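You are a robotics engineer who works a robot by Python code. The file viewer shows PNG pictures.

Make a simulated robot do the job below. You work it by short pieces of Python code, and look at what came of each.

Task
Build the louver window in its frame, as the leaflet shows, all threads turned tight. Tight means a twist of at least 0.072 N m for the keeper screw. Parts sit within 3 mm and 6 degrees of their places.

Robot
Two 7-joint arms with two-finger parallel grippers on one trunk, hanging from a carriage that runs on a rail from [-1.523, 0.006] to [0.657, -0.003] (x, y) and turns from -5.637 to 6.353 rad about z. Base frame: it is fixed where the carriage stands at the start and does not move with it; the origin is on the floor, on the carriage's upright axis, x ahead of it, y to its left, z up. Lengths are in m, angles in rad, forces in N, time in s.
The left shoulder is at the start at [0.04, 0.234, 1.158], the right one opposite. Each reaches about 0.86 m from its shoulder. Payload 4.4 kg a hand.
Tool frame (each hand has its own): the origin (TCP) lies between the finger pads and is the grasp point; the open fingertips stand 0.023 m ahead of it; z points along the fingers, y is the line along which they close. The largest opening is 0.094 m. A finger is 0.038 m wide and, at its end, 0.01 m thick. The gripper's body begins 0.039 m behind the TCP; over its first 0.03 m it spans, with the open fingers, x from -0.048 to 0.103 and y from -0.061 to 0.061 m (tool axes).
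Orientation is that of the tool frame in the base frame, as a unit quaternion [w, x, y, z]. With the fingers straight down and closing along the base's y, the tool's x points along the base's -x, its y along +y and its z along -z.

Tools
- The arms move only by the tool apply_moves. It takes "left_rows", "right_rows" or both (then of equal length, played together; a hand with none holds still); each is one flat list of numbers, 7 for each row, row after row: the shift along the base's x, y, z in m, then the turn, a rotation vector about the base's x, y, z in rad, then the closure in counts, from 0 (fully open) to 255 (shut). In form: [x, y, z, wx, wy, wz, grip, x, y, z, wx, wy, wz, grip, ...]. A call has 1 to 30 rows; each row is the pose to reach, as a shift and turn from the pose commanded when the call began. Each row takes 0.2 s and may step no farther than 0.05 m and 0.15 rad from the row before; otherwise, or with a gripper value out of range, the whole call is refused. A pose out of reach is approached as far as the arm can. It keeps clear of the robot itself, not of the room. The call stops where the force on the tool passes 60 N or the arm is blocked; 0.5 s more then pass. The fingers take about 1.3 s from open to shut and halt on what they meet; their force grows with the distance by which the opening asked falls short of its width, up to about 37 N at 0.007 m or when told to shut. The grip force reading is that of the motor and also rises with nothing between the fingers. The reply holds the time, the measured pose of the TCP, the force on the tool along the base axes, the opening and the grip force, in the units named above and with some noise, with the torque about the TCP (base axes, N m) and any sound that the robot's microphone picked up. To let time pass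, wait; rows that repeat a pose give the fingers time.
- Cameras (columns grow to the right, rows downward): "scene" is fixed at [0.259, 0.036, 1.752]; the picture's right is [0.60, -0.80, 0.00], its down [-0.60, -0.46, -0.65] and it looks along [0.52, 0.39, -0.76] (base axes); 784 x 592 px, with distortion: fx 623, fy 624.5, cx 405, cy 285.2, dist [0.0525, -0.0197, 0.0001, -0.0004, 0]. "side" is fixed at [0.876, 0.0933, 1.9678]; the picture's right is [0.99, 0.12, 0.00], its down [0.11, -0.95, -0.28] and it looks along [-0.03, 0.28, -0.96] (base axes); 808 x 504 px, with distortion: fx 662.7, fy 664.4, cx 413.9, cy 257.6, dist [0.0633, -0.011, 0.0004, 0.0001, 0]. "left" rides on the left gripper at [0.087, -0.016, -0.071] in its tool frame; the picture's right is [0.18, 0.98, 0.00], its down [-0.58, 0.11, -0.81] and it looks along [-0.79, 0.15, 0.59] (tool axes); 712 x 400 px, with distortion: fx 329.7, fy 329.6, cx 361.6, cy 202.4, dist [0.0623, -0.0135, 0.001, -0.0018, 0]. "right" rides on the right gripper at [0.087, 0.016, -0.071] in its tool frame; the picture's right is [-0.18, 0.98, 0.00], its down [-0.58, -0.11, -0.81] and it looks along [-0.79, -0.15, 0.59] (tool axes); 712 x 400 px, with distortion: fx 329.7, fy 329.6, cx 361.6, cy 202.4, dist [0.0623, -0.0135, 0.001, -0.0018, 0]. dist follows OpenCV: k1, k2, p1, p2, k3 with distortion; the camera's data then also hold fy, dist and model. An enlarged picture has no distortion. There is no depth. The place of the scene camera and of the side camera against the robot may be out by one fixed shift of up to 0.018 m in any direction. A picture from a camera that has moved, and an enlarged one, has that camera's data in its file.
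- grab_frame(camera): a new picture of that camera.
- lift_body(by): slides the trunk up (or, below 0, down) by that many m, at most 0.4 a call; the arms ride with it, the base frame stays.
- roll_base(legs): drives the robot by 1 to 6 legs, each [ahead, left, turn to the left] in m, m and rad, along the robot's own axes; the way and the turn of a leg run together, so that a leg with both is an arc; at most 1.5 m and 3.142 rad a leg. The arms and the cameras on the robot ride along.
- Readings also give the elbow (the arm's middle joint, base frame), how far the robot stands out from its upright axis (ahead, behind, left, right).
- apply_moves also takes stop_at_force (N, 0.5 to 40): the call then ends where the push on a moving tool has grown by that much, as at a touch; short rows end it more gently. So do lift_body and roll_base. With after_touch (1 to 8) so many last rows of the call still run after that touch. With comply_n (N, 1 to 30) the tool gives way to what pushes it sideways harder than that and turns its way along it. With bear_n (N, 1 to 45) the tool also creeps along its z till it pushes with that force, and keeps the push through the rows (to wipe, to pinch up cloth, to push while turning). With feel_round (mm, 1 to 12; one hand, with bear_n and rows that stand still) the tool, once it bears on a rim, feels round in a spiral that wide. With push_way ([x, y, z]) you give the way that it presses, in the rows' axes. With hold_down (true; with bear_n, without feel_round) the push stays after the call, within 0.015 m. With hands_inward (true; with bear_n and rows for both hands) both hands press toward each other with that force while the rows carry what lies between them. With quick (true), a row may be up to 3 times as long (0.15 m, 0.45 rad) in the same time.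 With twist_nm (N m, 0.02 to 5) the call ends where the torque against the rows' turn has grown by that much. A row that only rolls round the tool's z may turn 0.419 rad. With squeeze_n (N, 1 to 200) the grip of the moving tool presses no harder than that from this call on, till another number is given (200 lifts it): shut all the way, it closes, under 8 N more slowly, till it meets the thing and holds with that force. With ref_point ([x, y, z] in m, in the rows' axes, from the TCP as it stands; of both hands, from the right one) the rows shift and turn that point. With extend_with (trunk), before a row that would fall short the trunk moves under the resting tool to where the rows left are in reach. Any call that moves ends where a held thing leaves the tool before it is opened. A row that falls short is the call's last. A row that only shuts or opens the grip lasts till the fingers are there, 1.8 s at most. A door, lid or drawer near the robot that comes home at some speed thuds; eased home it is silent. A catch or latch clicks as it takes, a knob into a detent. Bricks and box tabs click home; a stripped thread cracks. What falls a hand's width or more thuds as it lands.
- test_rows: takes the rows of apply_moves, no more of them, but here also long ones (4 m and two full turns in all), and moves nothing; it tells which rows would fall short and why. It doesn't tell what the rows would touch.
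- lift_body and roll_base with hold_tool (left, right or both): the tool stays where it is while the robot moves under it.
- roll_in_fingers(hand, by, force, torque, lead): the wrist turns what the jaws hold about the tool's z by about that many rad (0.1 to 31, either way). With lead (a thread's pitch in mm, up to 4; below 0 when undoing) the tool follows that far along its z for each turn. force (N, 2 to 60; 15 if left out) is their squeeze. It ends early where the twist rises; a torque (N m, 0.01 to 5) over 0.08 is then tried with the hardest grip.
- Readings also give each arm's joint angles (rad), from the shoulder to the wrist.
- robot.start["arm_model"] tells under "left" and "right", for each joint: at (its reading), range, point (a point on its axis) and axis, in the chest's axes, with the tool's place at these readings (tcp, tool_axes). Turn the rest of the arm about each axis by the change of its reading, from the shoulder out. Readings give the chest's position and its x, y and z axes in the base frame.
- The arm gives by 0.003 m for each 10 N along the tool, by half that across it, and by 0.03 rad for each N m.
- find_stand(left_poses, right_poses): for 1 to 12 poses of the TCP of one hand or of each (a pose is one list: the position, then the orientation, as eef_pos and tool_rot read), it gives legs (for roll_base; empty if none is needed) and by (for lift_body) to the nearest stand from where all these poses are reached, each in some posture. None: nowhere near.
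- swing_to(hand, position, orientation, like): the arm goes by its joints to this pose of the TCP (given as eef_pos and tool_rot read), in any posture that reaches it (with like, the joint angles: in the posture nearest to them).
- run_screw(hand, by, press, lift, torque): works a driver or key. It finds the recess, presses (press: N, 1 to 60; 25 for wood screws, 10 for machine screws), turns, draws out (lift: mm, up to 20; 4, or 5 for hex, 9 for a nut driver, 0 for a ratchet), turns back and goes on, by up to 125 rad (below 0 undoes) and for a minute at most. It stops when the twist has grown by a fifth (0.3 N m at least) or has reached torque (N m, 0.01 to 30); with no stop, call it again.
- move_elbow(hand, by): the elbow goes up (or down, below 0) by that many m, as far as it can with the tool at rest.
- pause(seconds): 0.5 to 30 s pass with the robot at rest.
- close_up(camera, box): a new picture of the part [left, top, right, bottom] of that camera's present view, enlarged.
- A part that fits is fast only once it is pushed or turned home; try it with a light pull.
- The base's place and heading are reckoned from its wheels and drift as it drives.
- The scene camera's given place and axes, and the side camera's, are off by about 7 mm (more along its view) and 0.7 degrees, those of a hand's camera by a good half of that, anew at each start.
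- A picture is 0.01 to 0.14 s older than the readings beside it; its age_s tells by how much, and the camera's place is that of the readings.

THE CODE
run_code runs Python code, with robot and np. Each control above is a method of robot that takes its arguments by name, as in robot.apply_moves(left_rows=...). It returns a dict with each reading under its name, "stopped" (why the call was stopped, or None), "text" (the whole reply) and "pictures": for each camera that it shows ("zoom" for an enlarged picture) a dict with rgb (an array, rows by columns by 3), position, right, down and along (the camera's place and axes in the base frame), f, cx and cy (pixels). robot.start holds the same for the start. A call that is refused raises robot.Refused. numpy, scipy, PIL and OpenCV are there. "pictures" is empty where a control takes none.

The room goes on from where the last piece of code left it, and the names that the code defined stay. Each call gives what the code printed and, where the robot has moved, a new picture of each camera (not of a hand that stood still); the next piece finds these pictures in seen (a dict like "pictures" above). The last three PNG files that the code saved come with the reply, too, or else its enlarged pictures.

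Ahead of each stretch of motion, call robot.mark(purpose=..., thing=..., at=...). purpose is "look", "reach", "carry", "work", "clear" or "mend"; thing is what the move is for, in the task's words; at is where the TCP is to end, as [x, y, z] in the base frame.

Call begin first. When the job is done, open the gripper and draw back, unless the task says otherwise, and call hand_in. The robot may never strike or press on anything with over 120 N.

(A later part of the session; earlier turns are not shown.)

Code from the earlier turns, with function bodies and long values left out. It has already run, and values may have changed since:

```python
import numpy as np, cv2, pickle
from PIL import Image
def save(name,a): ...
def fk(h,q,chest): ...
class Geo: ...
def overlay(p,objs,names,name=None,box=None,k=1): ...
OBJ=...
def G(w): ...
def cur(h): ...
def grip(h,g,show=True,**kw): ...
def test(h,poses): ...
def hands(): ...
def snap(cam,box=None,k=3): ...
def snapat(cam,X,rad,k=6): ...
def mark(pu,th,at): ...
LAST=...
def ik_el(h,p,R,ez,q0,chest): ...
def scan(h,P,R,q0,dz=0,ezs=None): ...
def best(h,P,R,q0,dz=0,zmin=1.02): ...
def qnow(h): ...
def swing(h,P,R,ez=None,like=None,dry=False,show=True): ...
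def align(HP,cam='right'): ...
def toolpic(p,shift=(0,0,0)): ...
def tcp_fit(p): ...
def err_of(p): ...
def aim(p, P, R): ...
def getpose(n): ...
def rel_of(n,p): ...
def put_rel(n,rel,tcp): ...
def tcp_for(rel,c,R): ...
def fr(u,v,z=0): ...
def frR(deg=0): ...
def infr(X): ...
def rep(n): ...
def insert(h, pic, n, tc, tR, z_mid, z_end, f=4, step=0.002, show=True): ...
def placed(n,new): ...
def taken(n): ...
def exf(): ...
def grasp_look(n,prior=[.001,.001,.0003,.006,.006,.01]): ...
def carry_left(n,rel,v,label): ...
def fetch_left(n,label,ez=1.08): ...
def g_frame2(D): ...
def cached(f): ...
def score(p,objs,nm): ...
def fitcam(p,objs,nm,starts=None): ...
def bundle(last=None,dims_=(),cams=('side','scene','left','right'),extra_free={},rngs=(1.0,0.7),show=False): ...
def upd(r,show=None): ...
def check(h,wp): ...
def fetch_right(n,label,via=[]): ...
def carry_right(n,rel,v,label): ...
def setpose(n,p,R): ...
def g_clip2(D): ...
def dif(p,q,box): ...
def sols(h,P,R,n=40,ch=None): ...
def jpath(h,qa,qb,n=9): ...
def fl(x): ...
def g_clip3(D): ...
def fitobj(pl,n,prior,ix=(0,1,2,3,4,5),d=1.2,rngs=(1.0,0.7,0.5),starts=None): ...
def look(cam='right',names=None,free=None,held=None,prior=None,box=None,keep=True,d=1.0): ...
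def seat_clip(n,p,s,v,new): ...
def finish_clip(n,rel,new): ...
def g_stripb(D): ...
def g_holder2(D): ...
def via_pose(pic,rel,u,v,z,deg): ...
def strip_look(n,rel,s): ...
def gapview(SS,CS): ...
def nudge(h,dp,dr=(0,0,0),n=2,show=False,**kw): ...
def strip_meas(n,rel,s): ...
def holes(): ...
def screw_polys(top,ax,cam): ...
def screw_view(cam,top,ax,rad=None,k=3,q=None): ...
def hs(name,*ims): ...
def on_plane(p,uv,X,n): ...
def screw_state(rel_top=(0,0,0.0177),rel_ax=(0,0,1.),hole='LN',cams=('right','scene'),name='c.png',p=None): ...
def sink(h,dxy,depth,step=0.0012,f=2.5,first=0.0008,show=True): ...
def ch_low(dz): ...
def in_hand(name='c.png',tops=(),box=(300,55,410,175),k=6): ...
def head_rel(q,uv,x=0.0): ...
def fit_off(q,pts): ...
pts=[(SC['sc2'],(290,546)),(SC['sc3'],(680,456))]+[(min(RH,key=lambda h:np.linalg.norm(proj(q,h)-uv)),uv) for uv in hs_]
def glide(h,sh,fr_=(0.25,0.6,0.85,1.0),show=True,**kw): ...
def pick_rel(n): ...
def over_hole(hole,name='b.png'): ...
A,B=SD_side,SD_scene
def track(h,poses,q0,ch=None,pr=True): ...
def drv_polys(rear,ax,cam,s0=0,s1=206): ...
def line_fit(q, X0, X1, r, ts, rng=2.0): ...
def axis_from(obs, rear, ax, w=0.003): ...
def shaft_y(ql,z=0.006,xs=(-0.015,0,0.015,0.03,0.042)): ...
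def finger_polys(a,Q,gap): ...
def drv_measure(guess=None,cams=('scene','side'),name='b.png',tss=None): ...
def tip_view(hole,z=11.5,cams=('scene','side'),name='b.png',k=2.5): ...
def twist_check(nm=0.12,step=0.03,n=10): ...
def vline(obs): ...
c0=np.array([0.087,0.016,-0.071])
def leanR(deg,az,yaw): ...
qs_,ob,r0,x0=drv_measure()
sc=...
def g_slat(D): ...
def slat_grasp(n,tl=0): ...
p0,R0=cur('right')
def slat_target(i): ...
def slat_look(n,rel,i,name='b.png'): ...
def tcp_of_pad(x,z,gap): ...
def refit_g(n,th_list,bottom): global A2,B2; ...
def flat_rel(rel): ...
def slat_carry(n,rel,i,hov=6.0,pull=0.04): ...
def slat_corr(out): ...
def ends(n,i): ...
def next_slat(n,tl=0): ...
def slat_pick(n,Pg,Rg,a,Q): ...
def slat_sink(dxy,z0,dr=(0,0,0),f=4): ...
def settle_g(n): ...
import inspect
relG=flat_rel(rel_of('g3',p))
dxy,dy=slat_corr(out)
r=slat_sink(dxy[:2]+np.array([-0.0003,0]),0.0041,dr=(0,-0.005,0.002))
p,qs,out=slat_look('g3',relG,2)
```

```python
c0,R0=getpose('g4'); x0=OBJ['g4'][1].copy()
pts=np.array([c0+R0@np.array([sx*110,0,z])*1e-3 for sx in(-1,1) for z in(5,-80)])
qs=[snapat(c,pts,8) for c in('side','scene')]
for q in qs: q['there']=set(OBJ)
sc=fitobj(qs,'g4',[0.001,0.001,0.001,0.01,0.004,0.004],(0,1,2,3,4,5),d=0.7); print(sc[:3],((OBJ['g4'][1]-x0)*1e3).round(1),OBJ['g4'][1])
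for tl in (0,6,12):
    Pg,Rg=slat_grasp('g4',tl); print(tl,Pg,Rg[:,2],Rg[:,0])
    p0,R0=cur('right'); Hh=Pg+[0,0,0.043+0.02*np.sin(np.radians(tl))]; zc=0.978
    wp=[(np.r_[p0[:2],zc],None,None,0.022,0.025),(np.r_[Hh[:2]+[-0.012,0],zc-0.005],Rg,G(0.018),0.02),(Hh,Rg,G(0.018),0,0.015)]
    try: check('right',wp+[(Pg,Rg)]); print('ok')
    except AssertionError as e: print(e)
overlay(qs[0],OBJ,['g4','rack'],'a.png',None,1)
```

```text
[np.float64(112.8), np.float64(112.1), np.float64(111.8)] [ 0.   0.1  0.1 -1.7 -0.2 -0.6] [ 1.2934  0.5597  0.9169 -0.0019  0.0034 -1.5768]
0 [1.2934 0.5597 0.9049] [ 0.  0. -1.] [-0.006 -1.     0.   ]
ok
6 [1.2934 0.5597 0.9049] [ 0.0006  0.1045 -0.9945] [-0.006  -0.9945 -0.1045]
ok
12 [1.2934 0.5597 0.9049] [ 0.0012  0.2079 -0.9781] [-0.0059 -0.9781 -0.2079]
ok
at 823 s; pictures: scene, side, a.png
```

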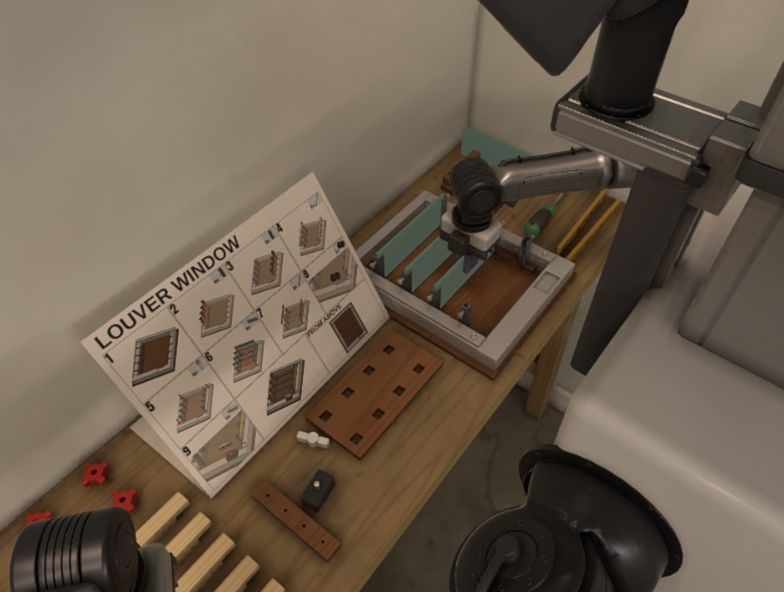

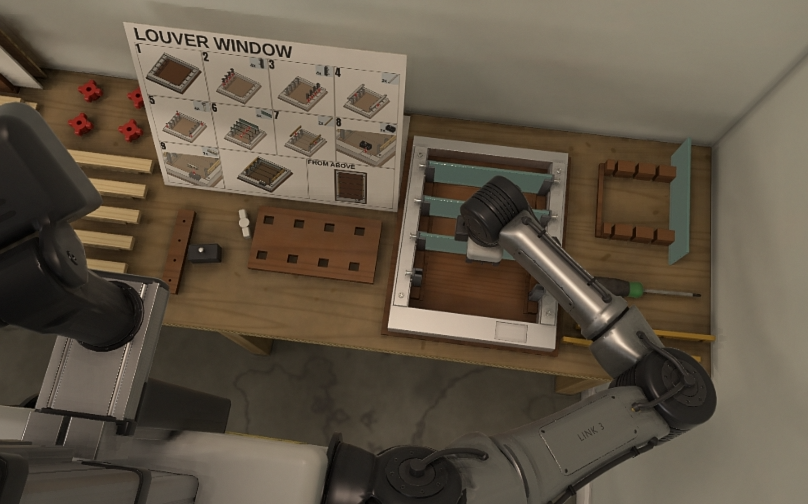

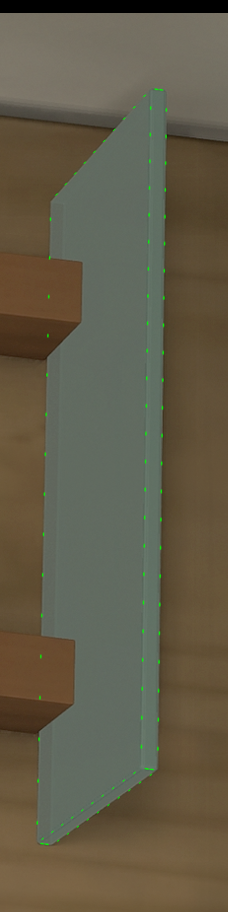

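```python
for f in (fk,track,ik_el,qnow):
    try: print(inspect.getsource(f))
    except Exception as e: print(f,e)
print([k for k in LAST])
am=robot.start['arm_model']['right']; print(am)
c=cur('right')[0]
pts=np.array([c+[sx*0.11,sy*0.11,z] for sx in(-1,1) for sy in(-1,1) for z in(0.1,0.3)])
qa=snapat('side',pts,8); qb=snapat('scene',pts,8)
save(qa,'a.png') if False else None
Image.fromarray(qa['rgb']).save('a.png'); Image.fromarray(qb['rgb']).save('b.png')
```

```text
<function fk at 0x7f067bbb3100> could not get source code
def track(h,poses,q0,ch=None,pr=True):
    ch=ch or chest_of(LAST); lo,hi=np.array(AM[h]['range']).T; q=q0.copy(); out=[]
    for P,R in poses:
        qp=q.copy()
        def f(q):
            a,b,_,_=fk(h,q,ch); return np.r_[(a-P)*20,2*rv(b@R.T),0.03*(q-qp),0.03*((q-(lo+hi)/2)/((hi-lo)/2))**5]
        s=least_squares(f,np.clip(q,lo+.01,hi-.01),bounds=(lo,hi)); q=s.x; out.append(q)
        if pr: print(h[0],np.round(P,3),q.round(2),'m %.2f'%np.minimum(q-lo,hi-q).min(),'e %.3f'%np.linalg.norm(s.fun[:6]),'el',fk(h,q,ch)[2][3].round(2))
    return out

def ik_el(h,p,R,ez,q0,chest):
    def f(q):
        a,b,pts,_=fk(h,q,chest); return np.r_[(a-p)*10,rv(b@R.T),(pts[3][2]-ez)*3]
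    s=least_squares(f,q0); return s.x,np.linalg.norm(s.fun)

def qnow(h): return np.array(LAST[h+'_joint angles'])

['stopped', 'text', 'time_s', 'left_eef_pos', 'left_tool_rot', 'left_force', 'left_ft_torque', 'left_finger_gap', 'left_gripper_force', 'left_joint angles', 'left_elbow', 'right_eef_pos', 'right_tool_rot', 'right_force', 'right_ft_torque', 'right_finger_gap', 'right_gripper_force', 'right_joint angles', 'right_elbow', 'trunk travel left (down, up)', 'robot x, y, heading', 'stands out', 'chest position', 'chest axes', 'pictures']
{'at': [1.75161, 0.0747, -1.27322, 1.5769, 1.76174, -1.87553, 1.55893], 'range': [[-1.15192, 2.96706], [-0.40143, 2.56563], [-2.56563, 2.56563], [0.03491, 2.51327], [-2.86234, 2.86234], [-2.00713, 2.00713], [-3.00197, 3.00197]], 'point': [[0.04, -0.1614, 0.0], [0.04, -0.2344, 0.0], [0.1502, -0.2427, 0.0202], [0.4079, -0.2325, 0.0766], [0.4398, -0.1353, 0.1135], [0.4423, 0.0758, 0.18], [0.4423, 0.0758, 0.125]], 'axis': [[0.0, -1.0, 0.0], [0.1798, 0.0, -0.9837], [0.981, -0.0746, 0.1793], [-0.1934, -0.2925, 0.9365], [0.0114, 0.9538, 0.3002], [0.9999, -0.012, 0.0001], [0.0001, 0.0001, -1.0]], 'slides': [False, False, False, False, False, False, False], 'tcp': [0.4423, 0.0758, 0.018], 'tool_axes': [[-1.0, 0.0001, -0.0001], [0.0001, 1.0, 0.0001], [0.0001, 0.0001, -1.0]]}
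at 823 s; pictures: a.png, b.png
```

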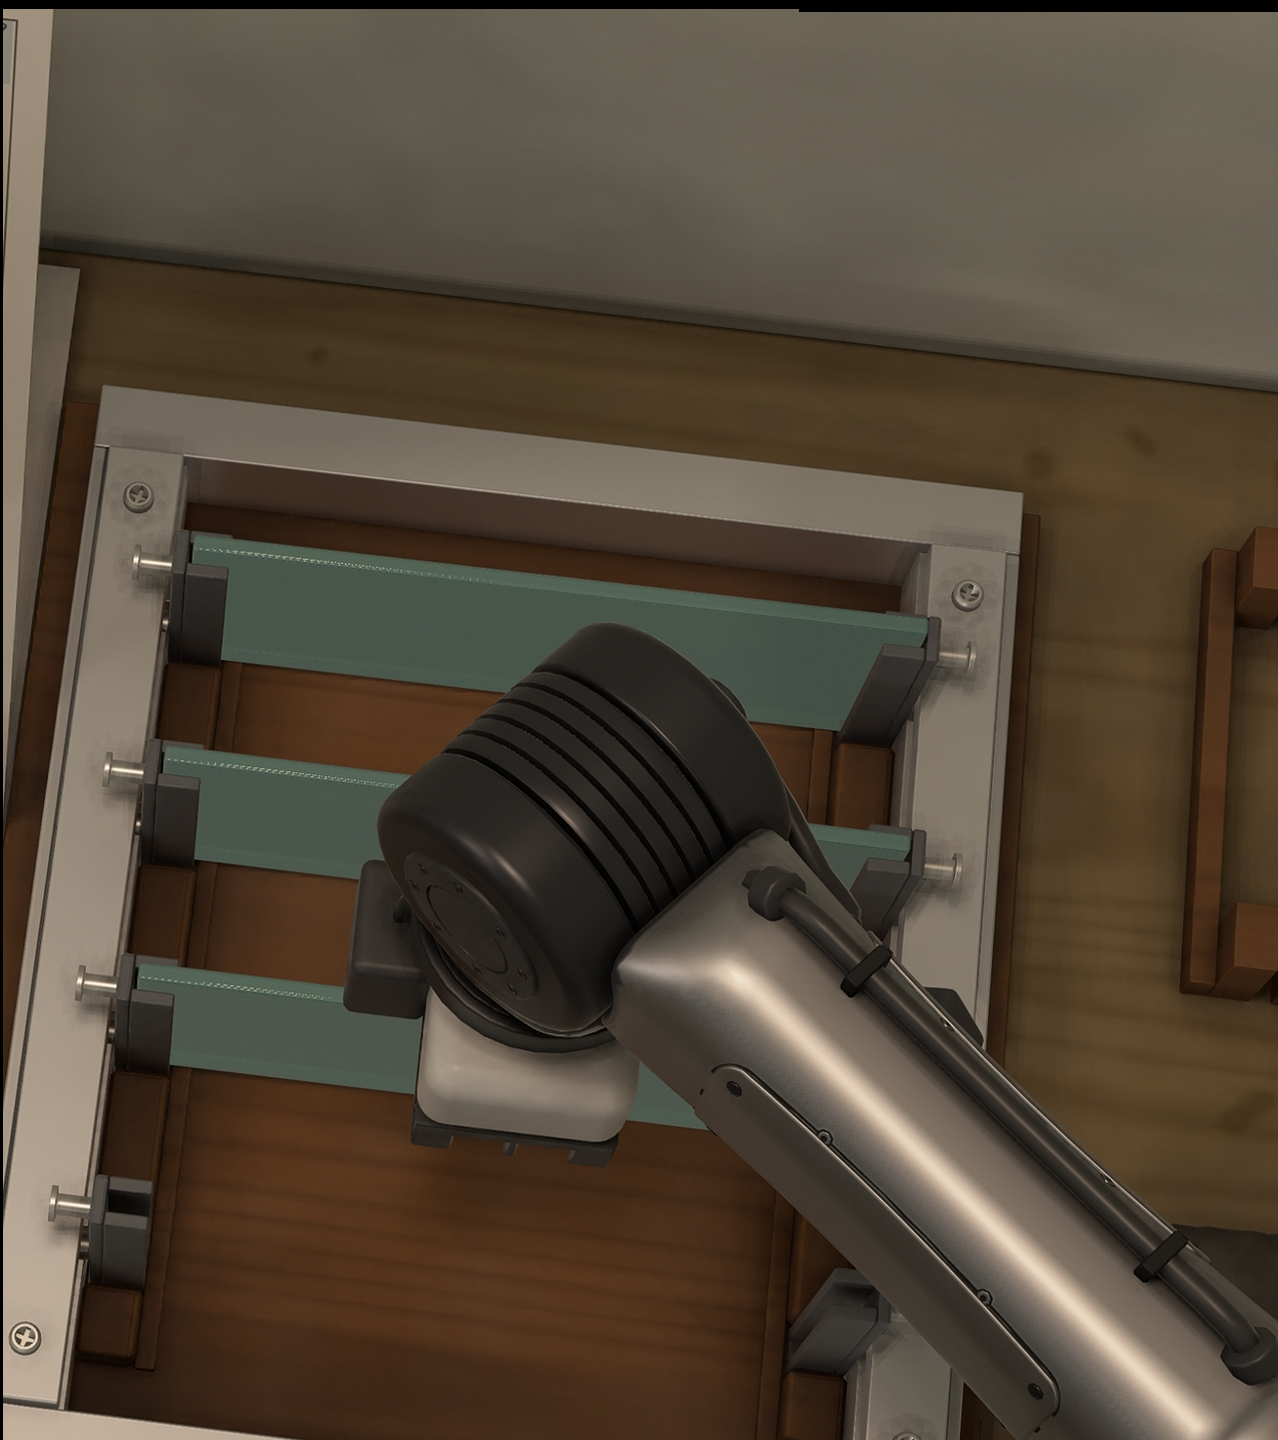

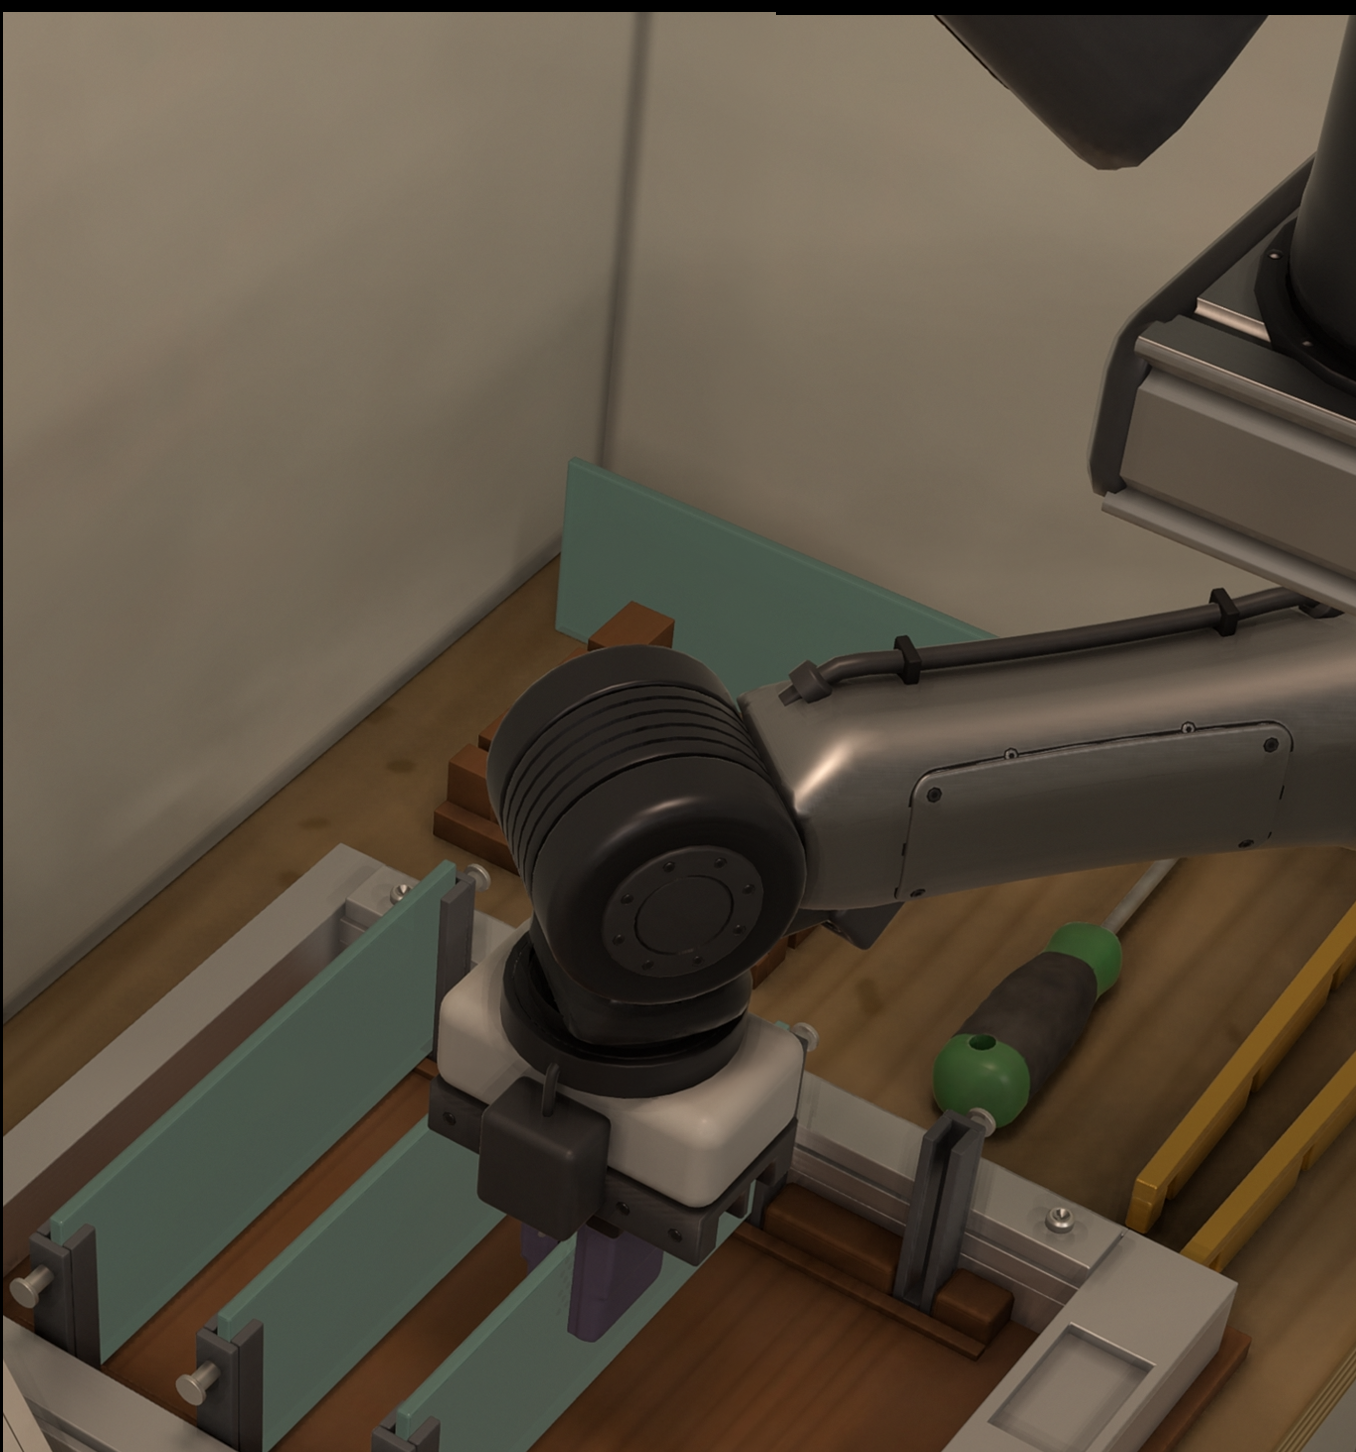

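```python
settle_g('g3')
Pg,Rg,a,Q=next_slat('g4',0)
```

```text
R t 828.1 p [1.2949 0.5588 0.9492] yaw -90.08 z [ 0.004  0.004 -1.   ] F [-0.1, 0.1, -0.2] M [-0.02, -0.02, -0.02] gap 0.0186 gf 0.0 q [ 1.03  0.88 -0.82  0.7   1.11 -1.51 -0.31] el [1.17 0.26 1.14]
score 6 4 [] tcp err mm [-0.1  0.5 -1.3] [-2.5 -1.9 -0.9]
to go [ -1.3   0.4 -43. ] [-1.8  6.1 -3.6]
at 828 s; pictures: scene, right, side, c.png
```

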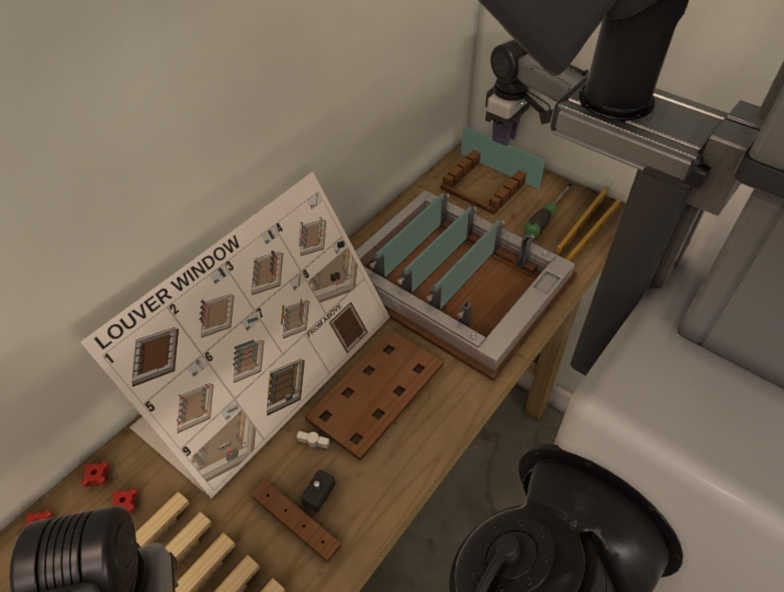

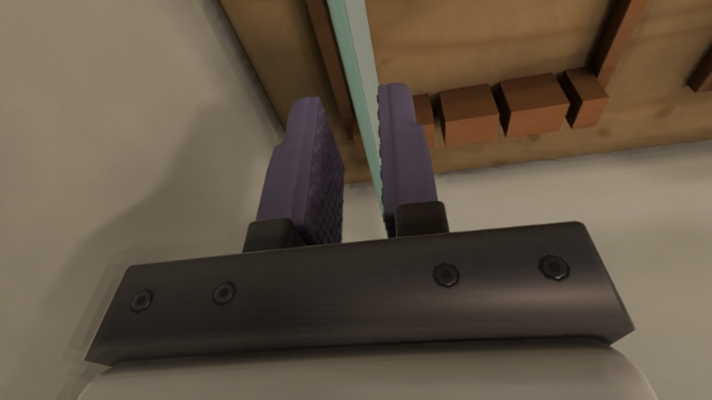

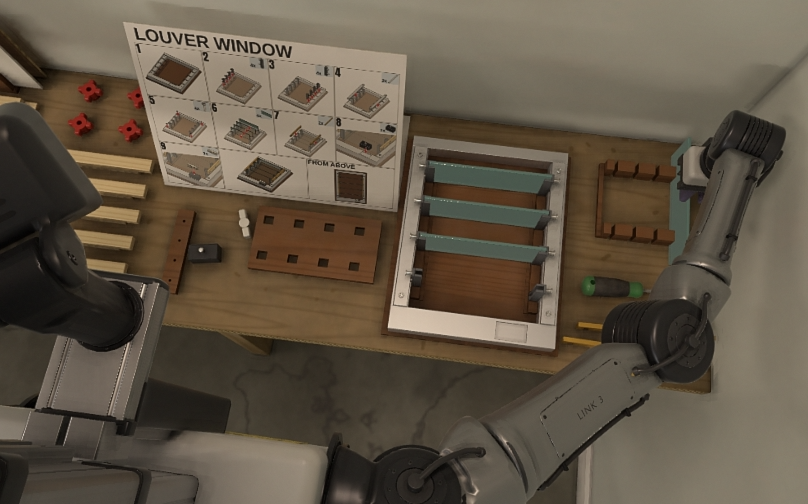

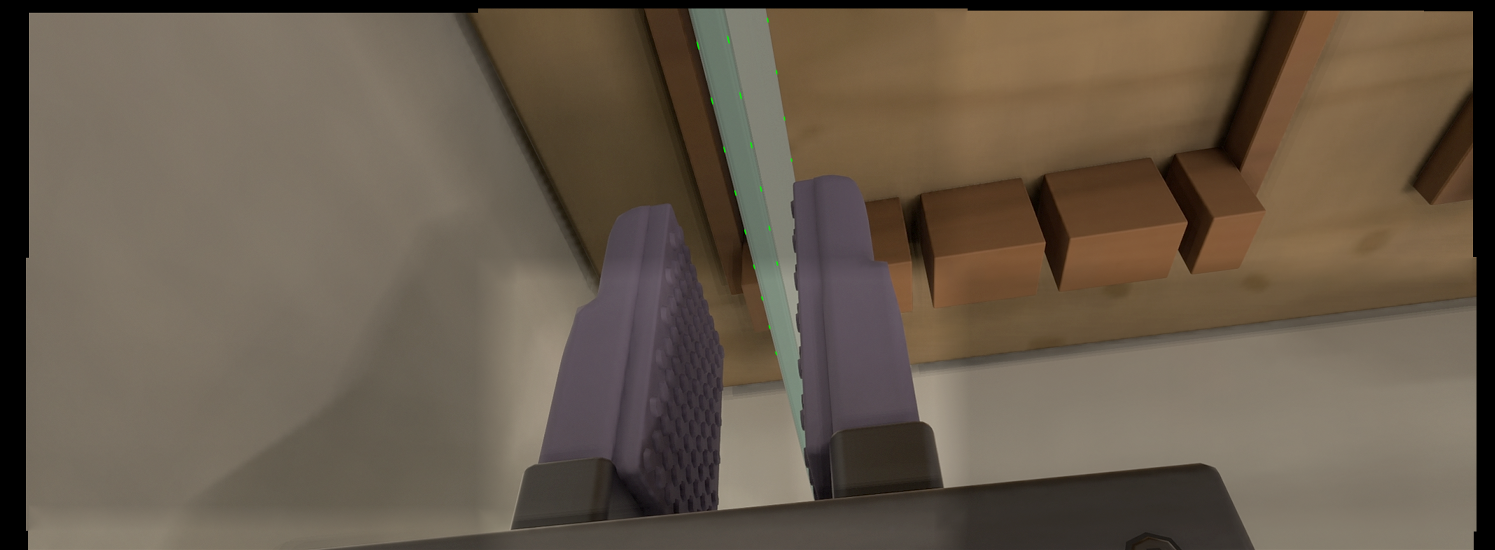

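```python
relG=slat_pick('g4',Pg,Rg,a,Q)
c=cur('right')[0]
q=snapat('scene',np.array([c+[0,sy*0.11,z] for sy in(-1,1) for z in(-0.07,0.06)]),8); Image.fromarray(q['rgb']).save('a.png')
```

```text
R t 829.5 p [1.2927 0.5599 0.9039] yaw -90.65 z [ 0.  0. -1.] F [-1.0, 0.2, 0.3] M [0.02, 0.0, -0.01] gap 0.0186 gf 0.1 q [ 1.02  0.8  -0.81  0.53  1.09 -1.42 -0.38] el [1.15 0.27 1.13]
score 6 3 [] tcp err mm [ 0.7 -0.7  0.2] [-3.3  1.8 -0.8]
rel [ -0.4   0.  -12.8] [-1.6 -1.3 -6.1]
R t 830.5 p [1.2927 0.5599 0.9039] yaw -90.65 z [ 0.  0. -1.] F [0.7, 0.8, -0.1] M [0.02, -0.02, -0.02] gap 0.0044 gf 37.0 q [ 1.02  0.8  -0.81  0.53  1.09 -1.42 -0.38] el [1.14 0.27 1.13]
  stopped: None {'right_mean force': [0.02, 0.01, 0.24]}
at 831 s; pictures: scene, right, side, a.png
```

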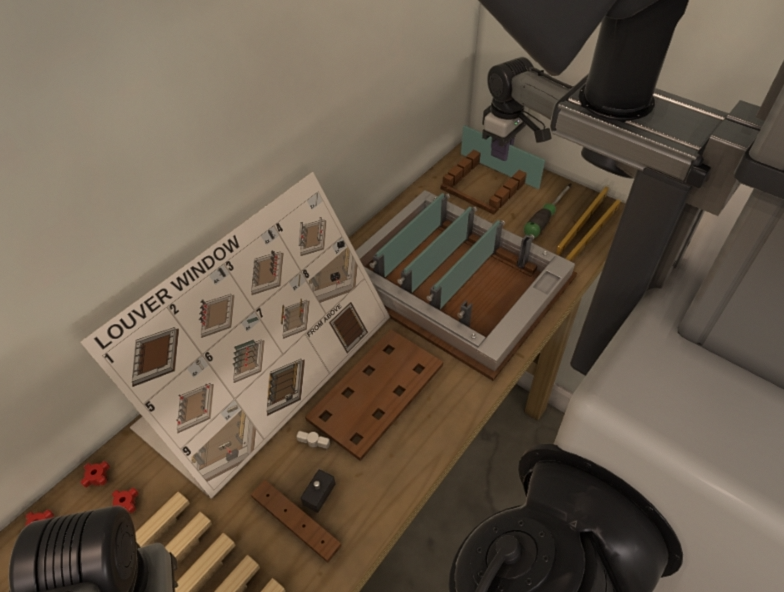

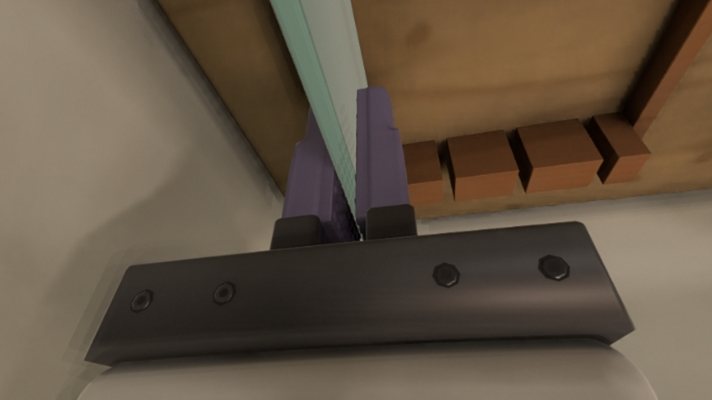

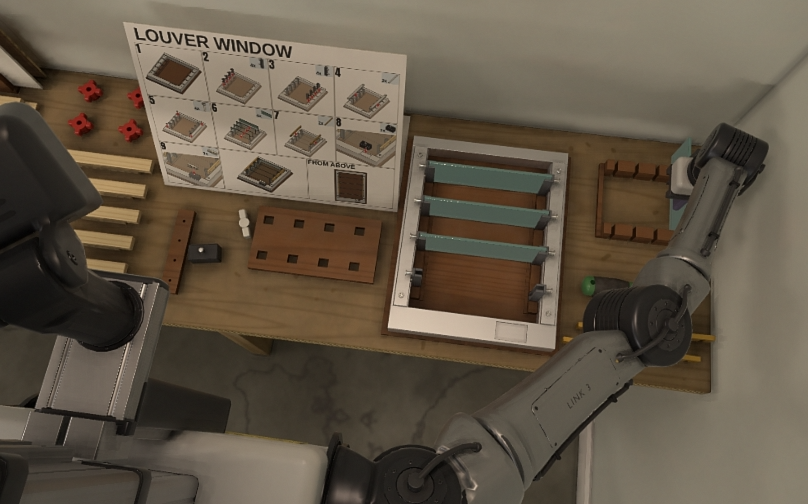

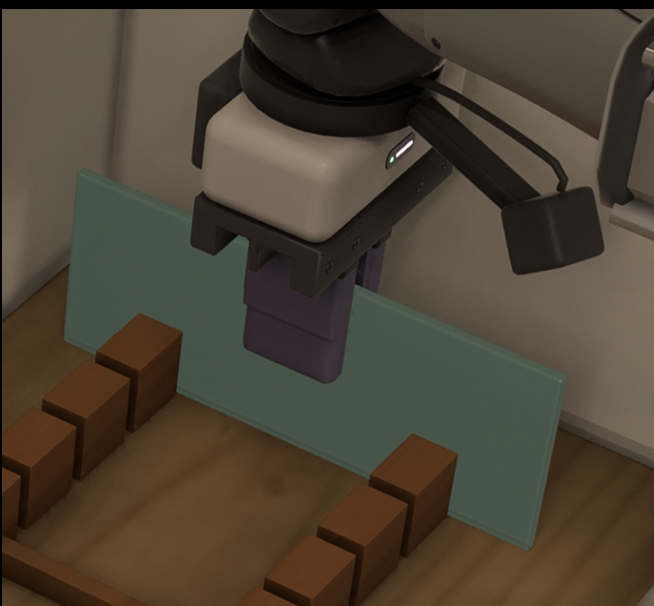

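```python
slat_carry('g4',relG,1,pull=0.035)
p,qs,out=slat_look('g4',relG,1); print(slat_corr(out))
```

```text
R t 832.5 p [1.2932 0.5604 0.939 ] yaw -90.65 z [ 0.  0. -1.] F [-0.2, 0.1, -1.0] M [0.03, 0.0, -0.03] gap 0.0044 gf 36.6 q [ 1.03  0.86 -0.8   0.66  1.09 -1.5  -0.32] el [1.16 0.27 1.14]
ends: x max 1.294 y max 0.665 z [0.882 0.918 0.945 0.945 0.945 0.945 0.945 0.945 0.945 0.945 0.937] x [1.292 1.29  1.246 1.18  1.114 1.052 0.994 0.939 0.893 0.862 0.855]
R t 837.2 p [0.9593 0.3649 0.9957] yaw -0.69 z [ 0.002  0.002 -1.   ] F [-0.8, 1.0, -0.5] M [0.02, 0.03, -0.03] gap 0.0044 gf 36.8 q [ 0.75  1.12 -0.94  2.27  1.24 -1.68 -0.55] el [1.22 0.17 1.13]
score 120 30 [] tcp err mm [-0.3  0.8 -0.1] [-3.8 -1.5 -0.4]
fit [np.float64(72.6), np.float64(72.5), np.float64(72.3)] moved [ 0.6 -0.5  0.2 -1.3  2.1 -0.2]
L1 end minus channel back (u,v,z) [1.14 0.07 7.83]  by hand [0.75 0.66 7.43]
R1 end minus channel back (u,v,z) [-0.27 -0.66  7.75]  by hand [-0.66 -0.03  7.78]
(array([-0.0004,  0.0003,  0.    ]), np.float64(0.0035378903208590435))
at 837 s; pictures: scene, right, side, b.png
```

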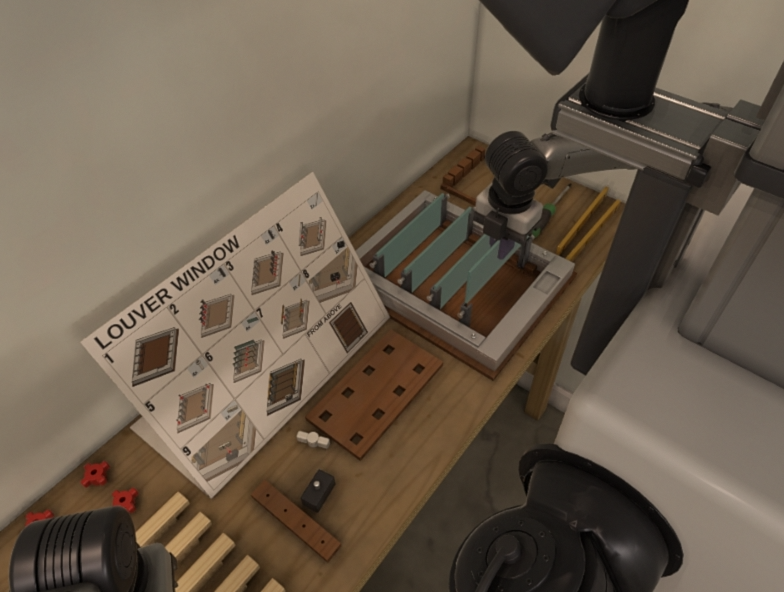

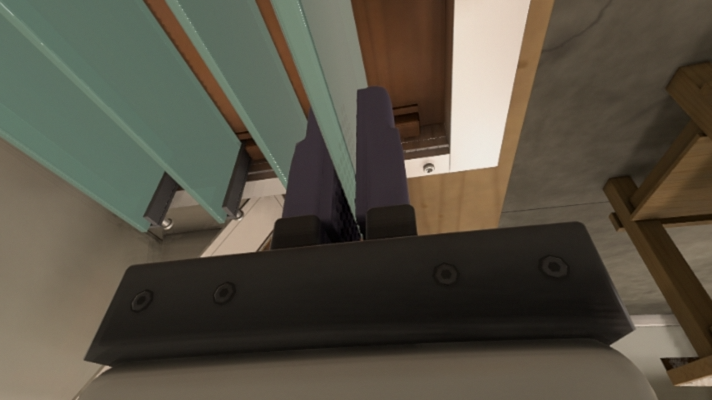

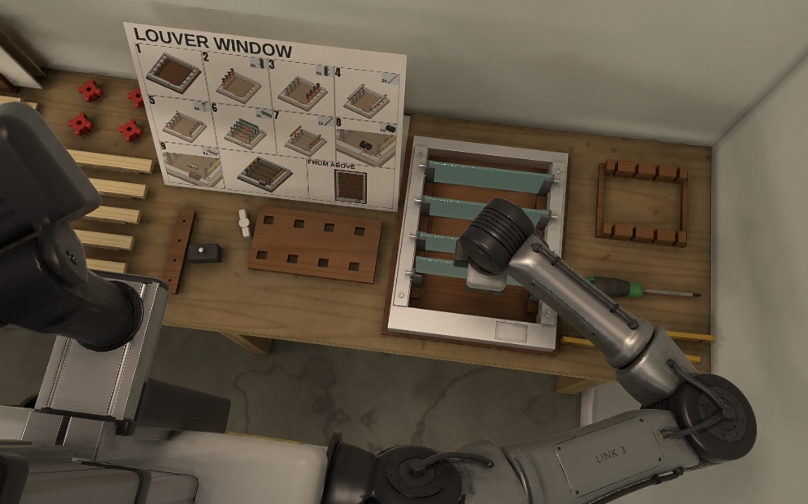

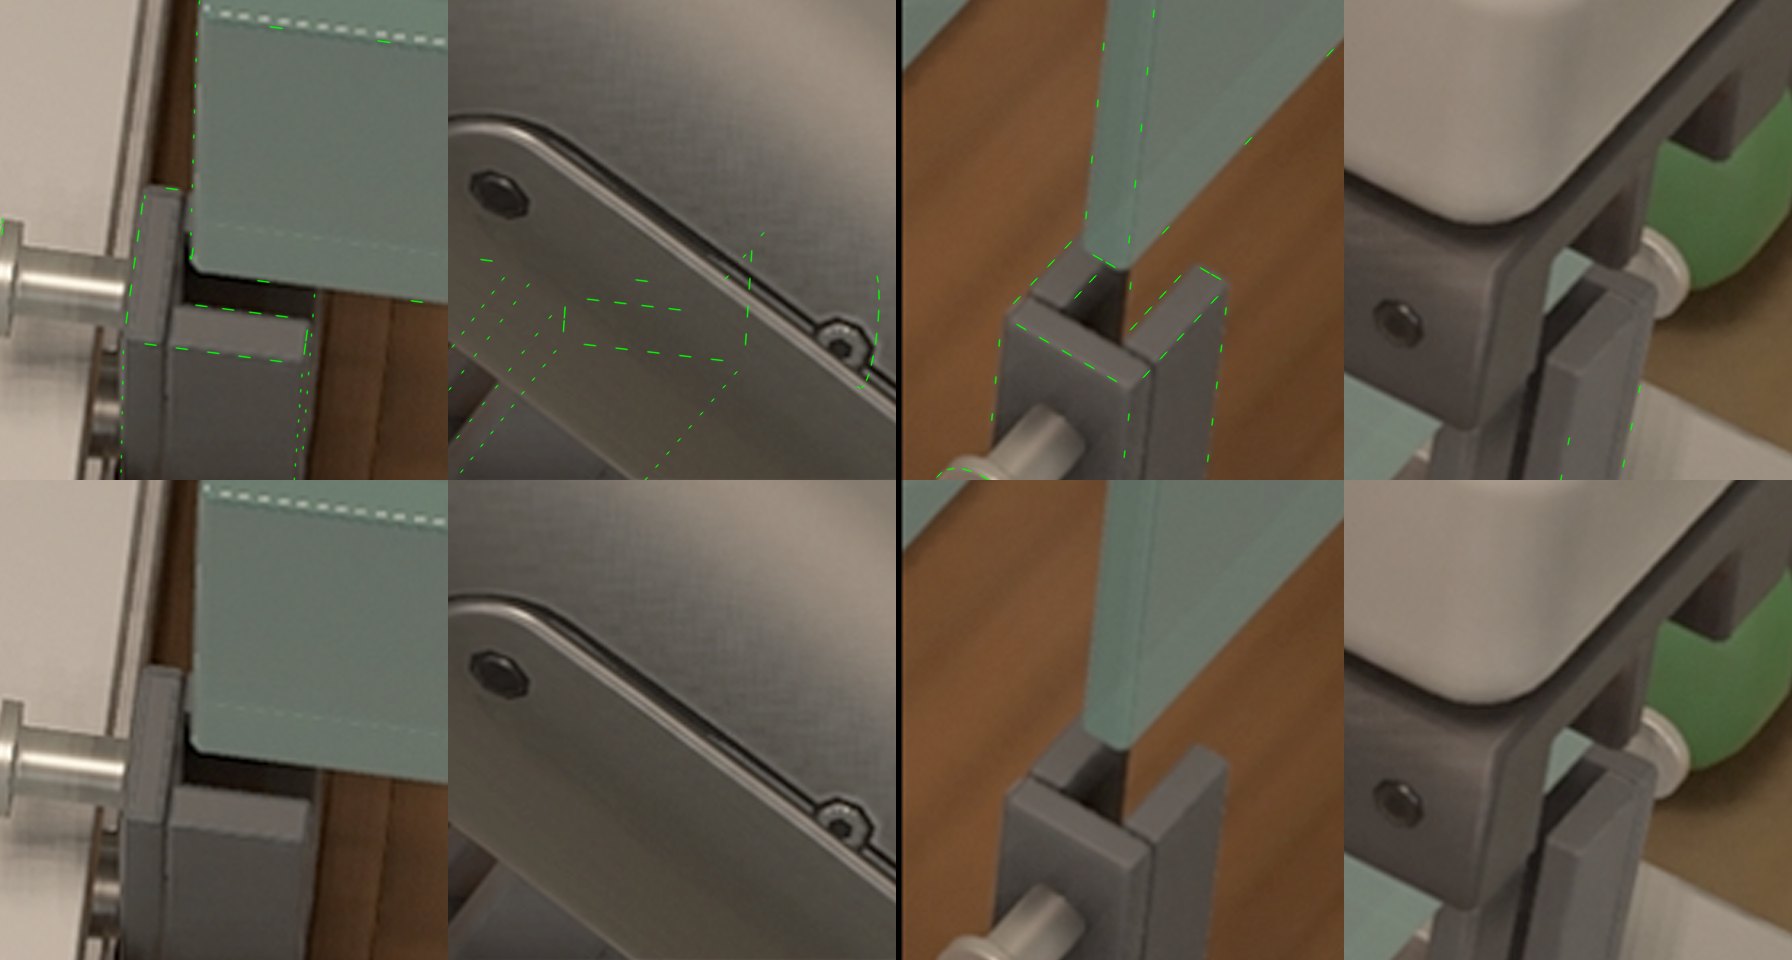

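```python
dxy,dy=slat_corr(out)
r=slat_sink(np.array([-0.0003,0.0001]),0.0077,dr=(0,0,0.003))
p,qs,out=slat_look('g4',relG,1)
```

```text
R t 842.7 p [0.9593 0.365  0.918 ] yaw -0.23 z [ 0.002  0.002 -1.   ] F [-0.3, 0.7, 0.1] M [-0.03, 0.05, -0.02] gap 0.0044 gf 37.1 q [ 0.63  1.08 -1.02  2.18  1.07 -1.54 -0.6 ] el [1.21 0.16 1.1 ]
  stopped: stopped in row 25 (right hand): the force on the tool changed by as much as was asked {}
score 30 16 [] tcp err mm [-1.   0.2  0.2] [ 1.2  1.4 -1.6]
fit [np.float64(54.1), np.float64(53.4), np.float64(52.0)] moved [-0.4 -0.  -0.4 -5.2 -0.3 -0.3]
L1 end minus channel back (u,v,z) [ -0.59  -0.59 -70.14]  by hand [ -0.2   -0.19 -69.72]
R1 end minus channel back (u,v,z) [ -1.99   0.07 -70.34]  by hand [ -1.61   0.53 -69.99]
at 843 s; pictures: scene, right, side, b.png
```

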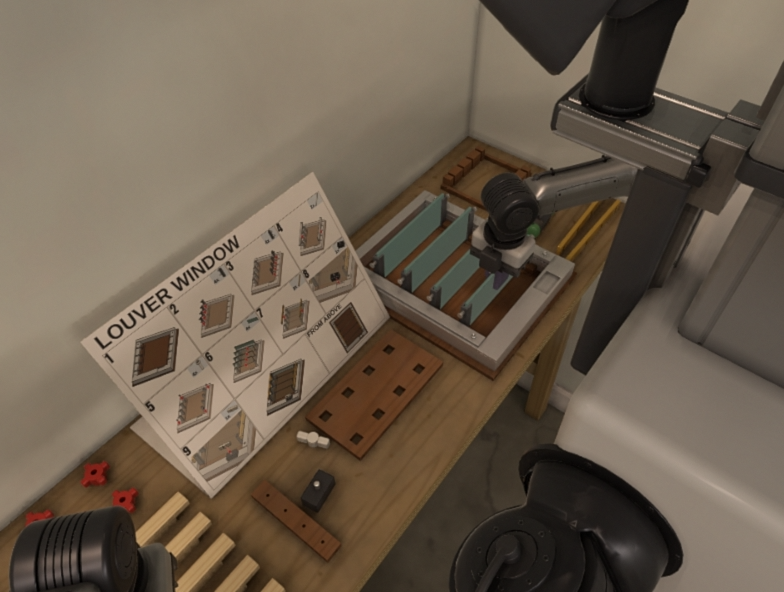

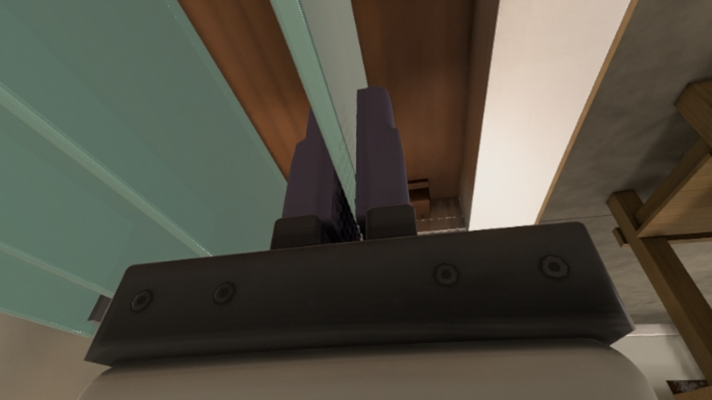

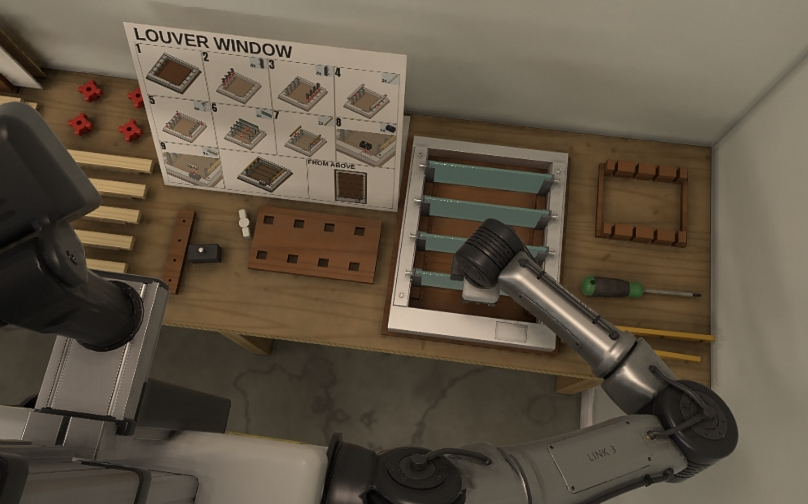

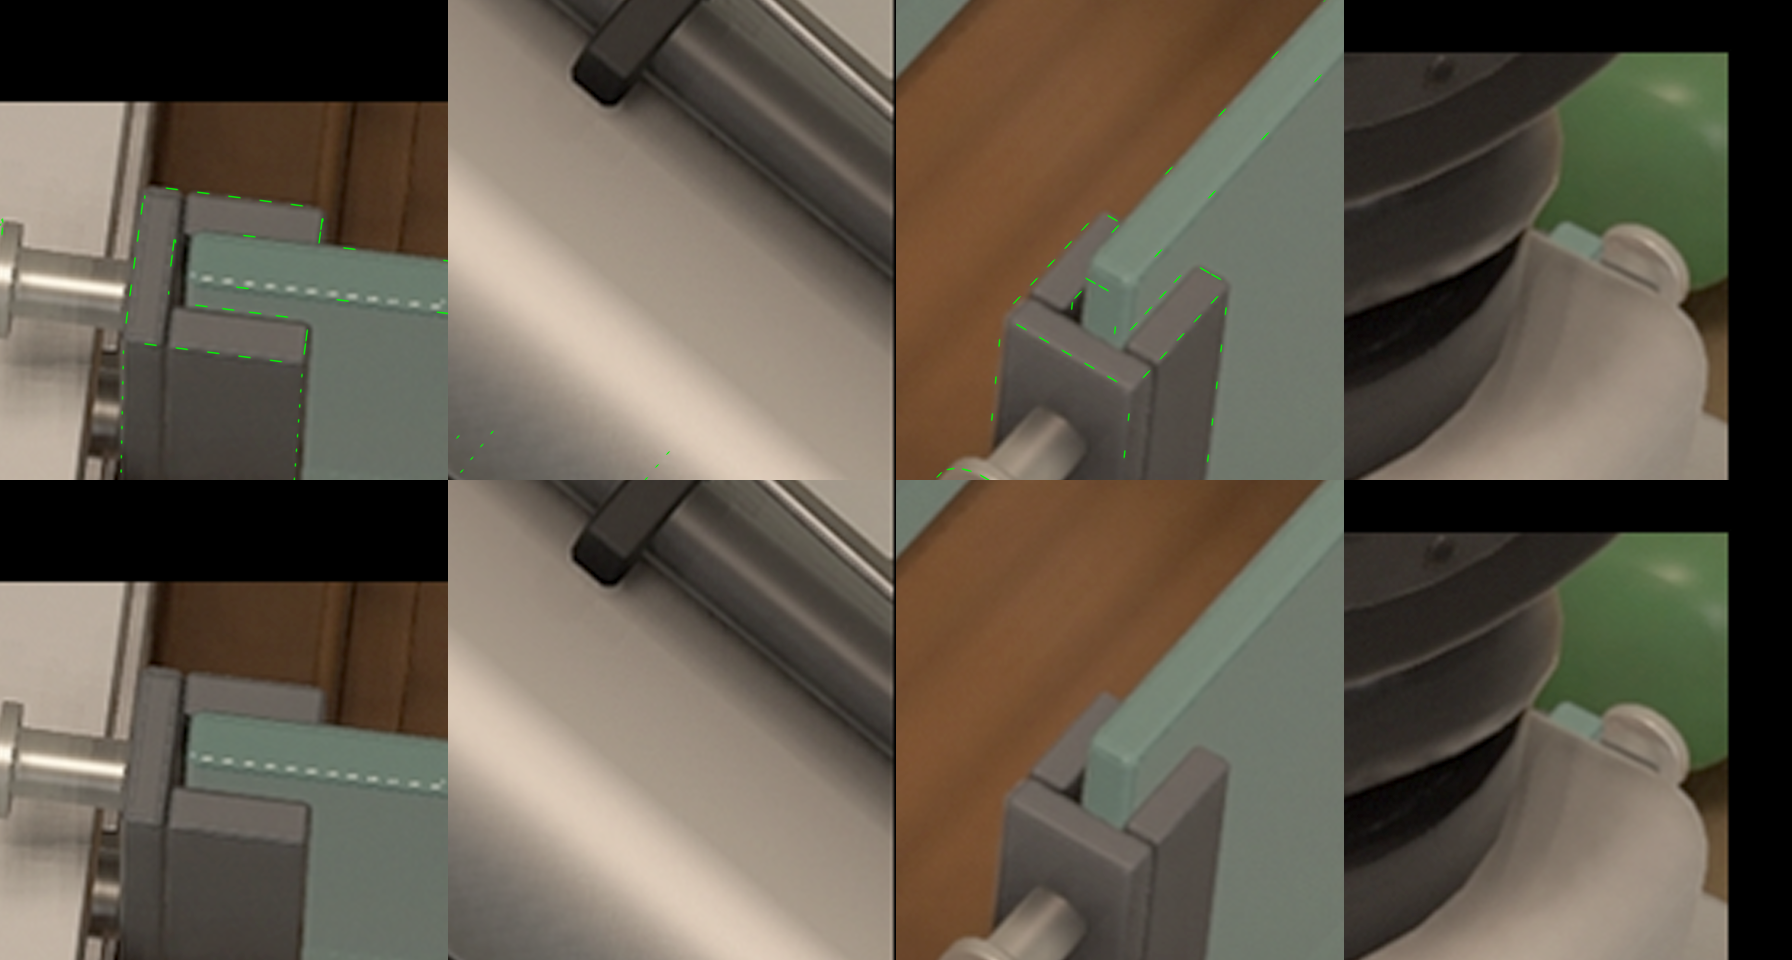

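```python
settle_g('g4'); OBJ['g4'][1][:2]=slat_target(1)[0][:2]; OBJ['g4'][1][5]=-0.0051+ (np.pi if abs(OBJ['g4'][1][5])>2 else 0)
print(OBJ['g4'])
l1=snap('side',[236,116,400,208],6) 
Image.fromarray(l1['rgb']).resize((1900,int(1900*l1['rgb'].shape[0]/l1['rgb'].shape[1])),Image.LANCZOS).save('a.png')
print(A['rgb'].shape,B['rgb'].shape)
Image.fromarray(A['rgb']).save('b.png'); Image.fromarray(B['rgb']).save('c.png')
```

```text
['slat', array([ 0.9587,  0.3652,  0.9309,  0.    ,  0.    , -0.0051])]
(1560, 960, 3) (900, 1260, 3)
at 843 s; pictures: a.png, b.png, c.png
```

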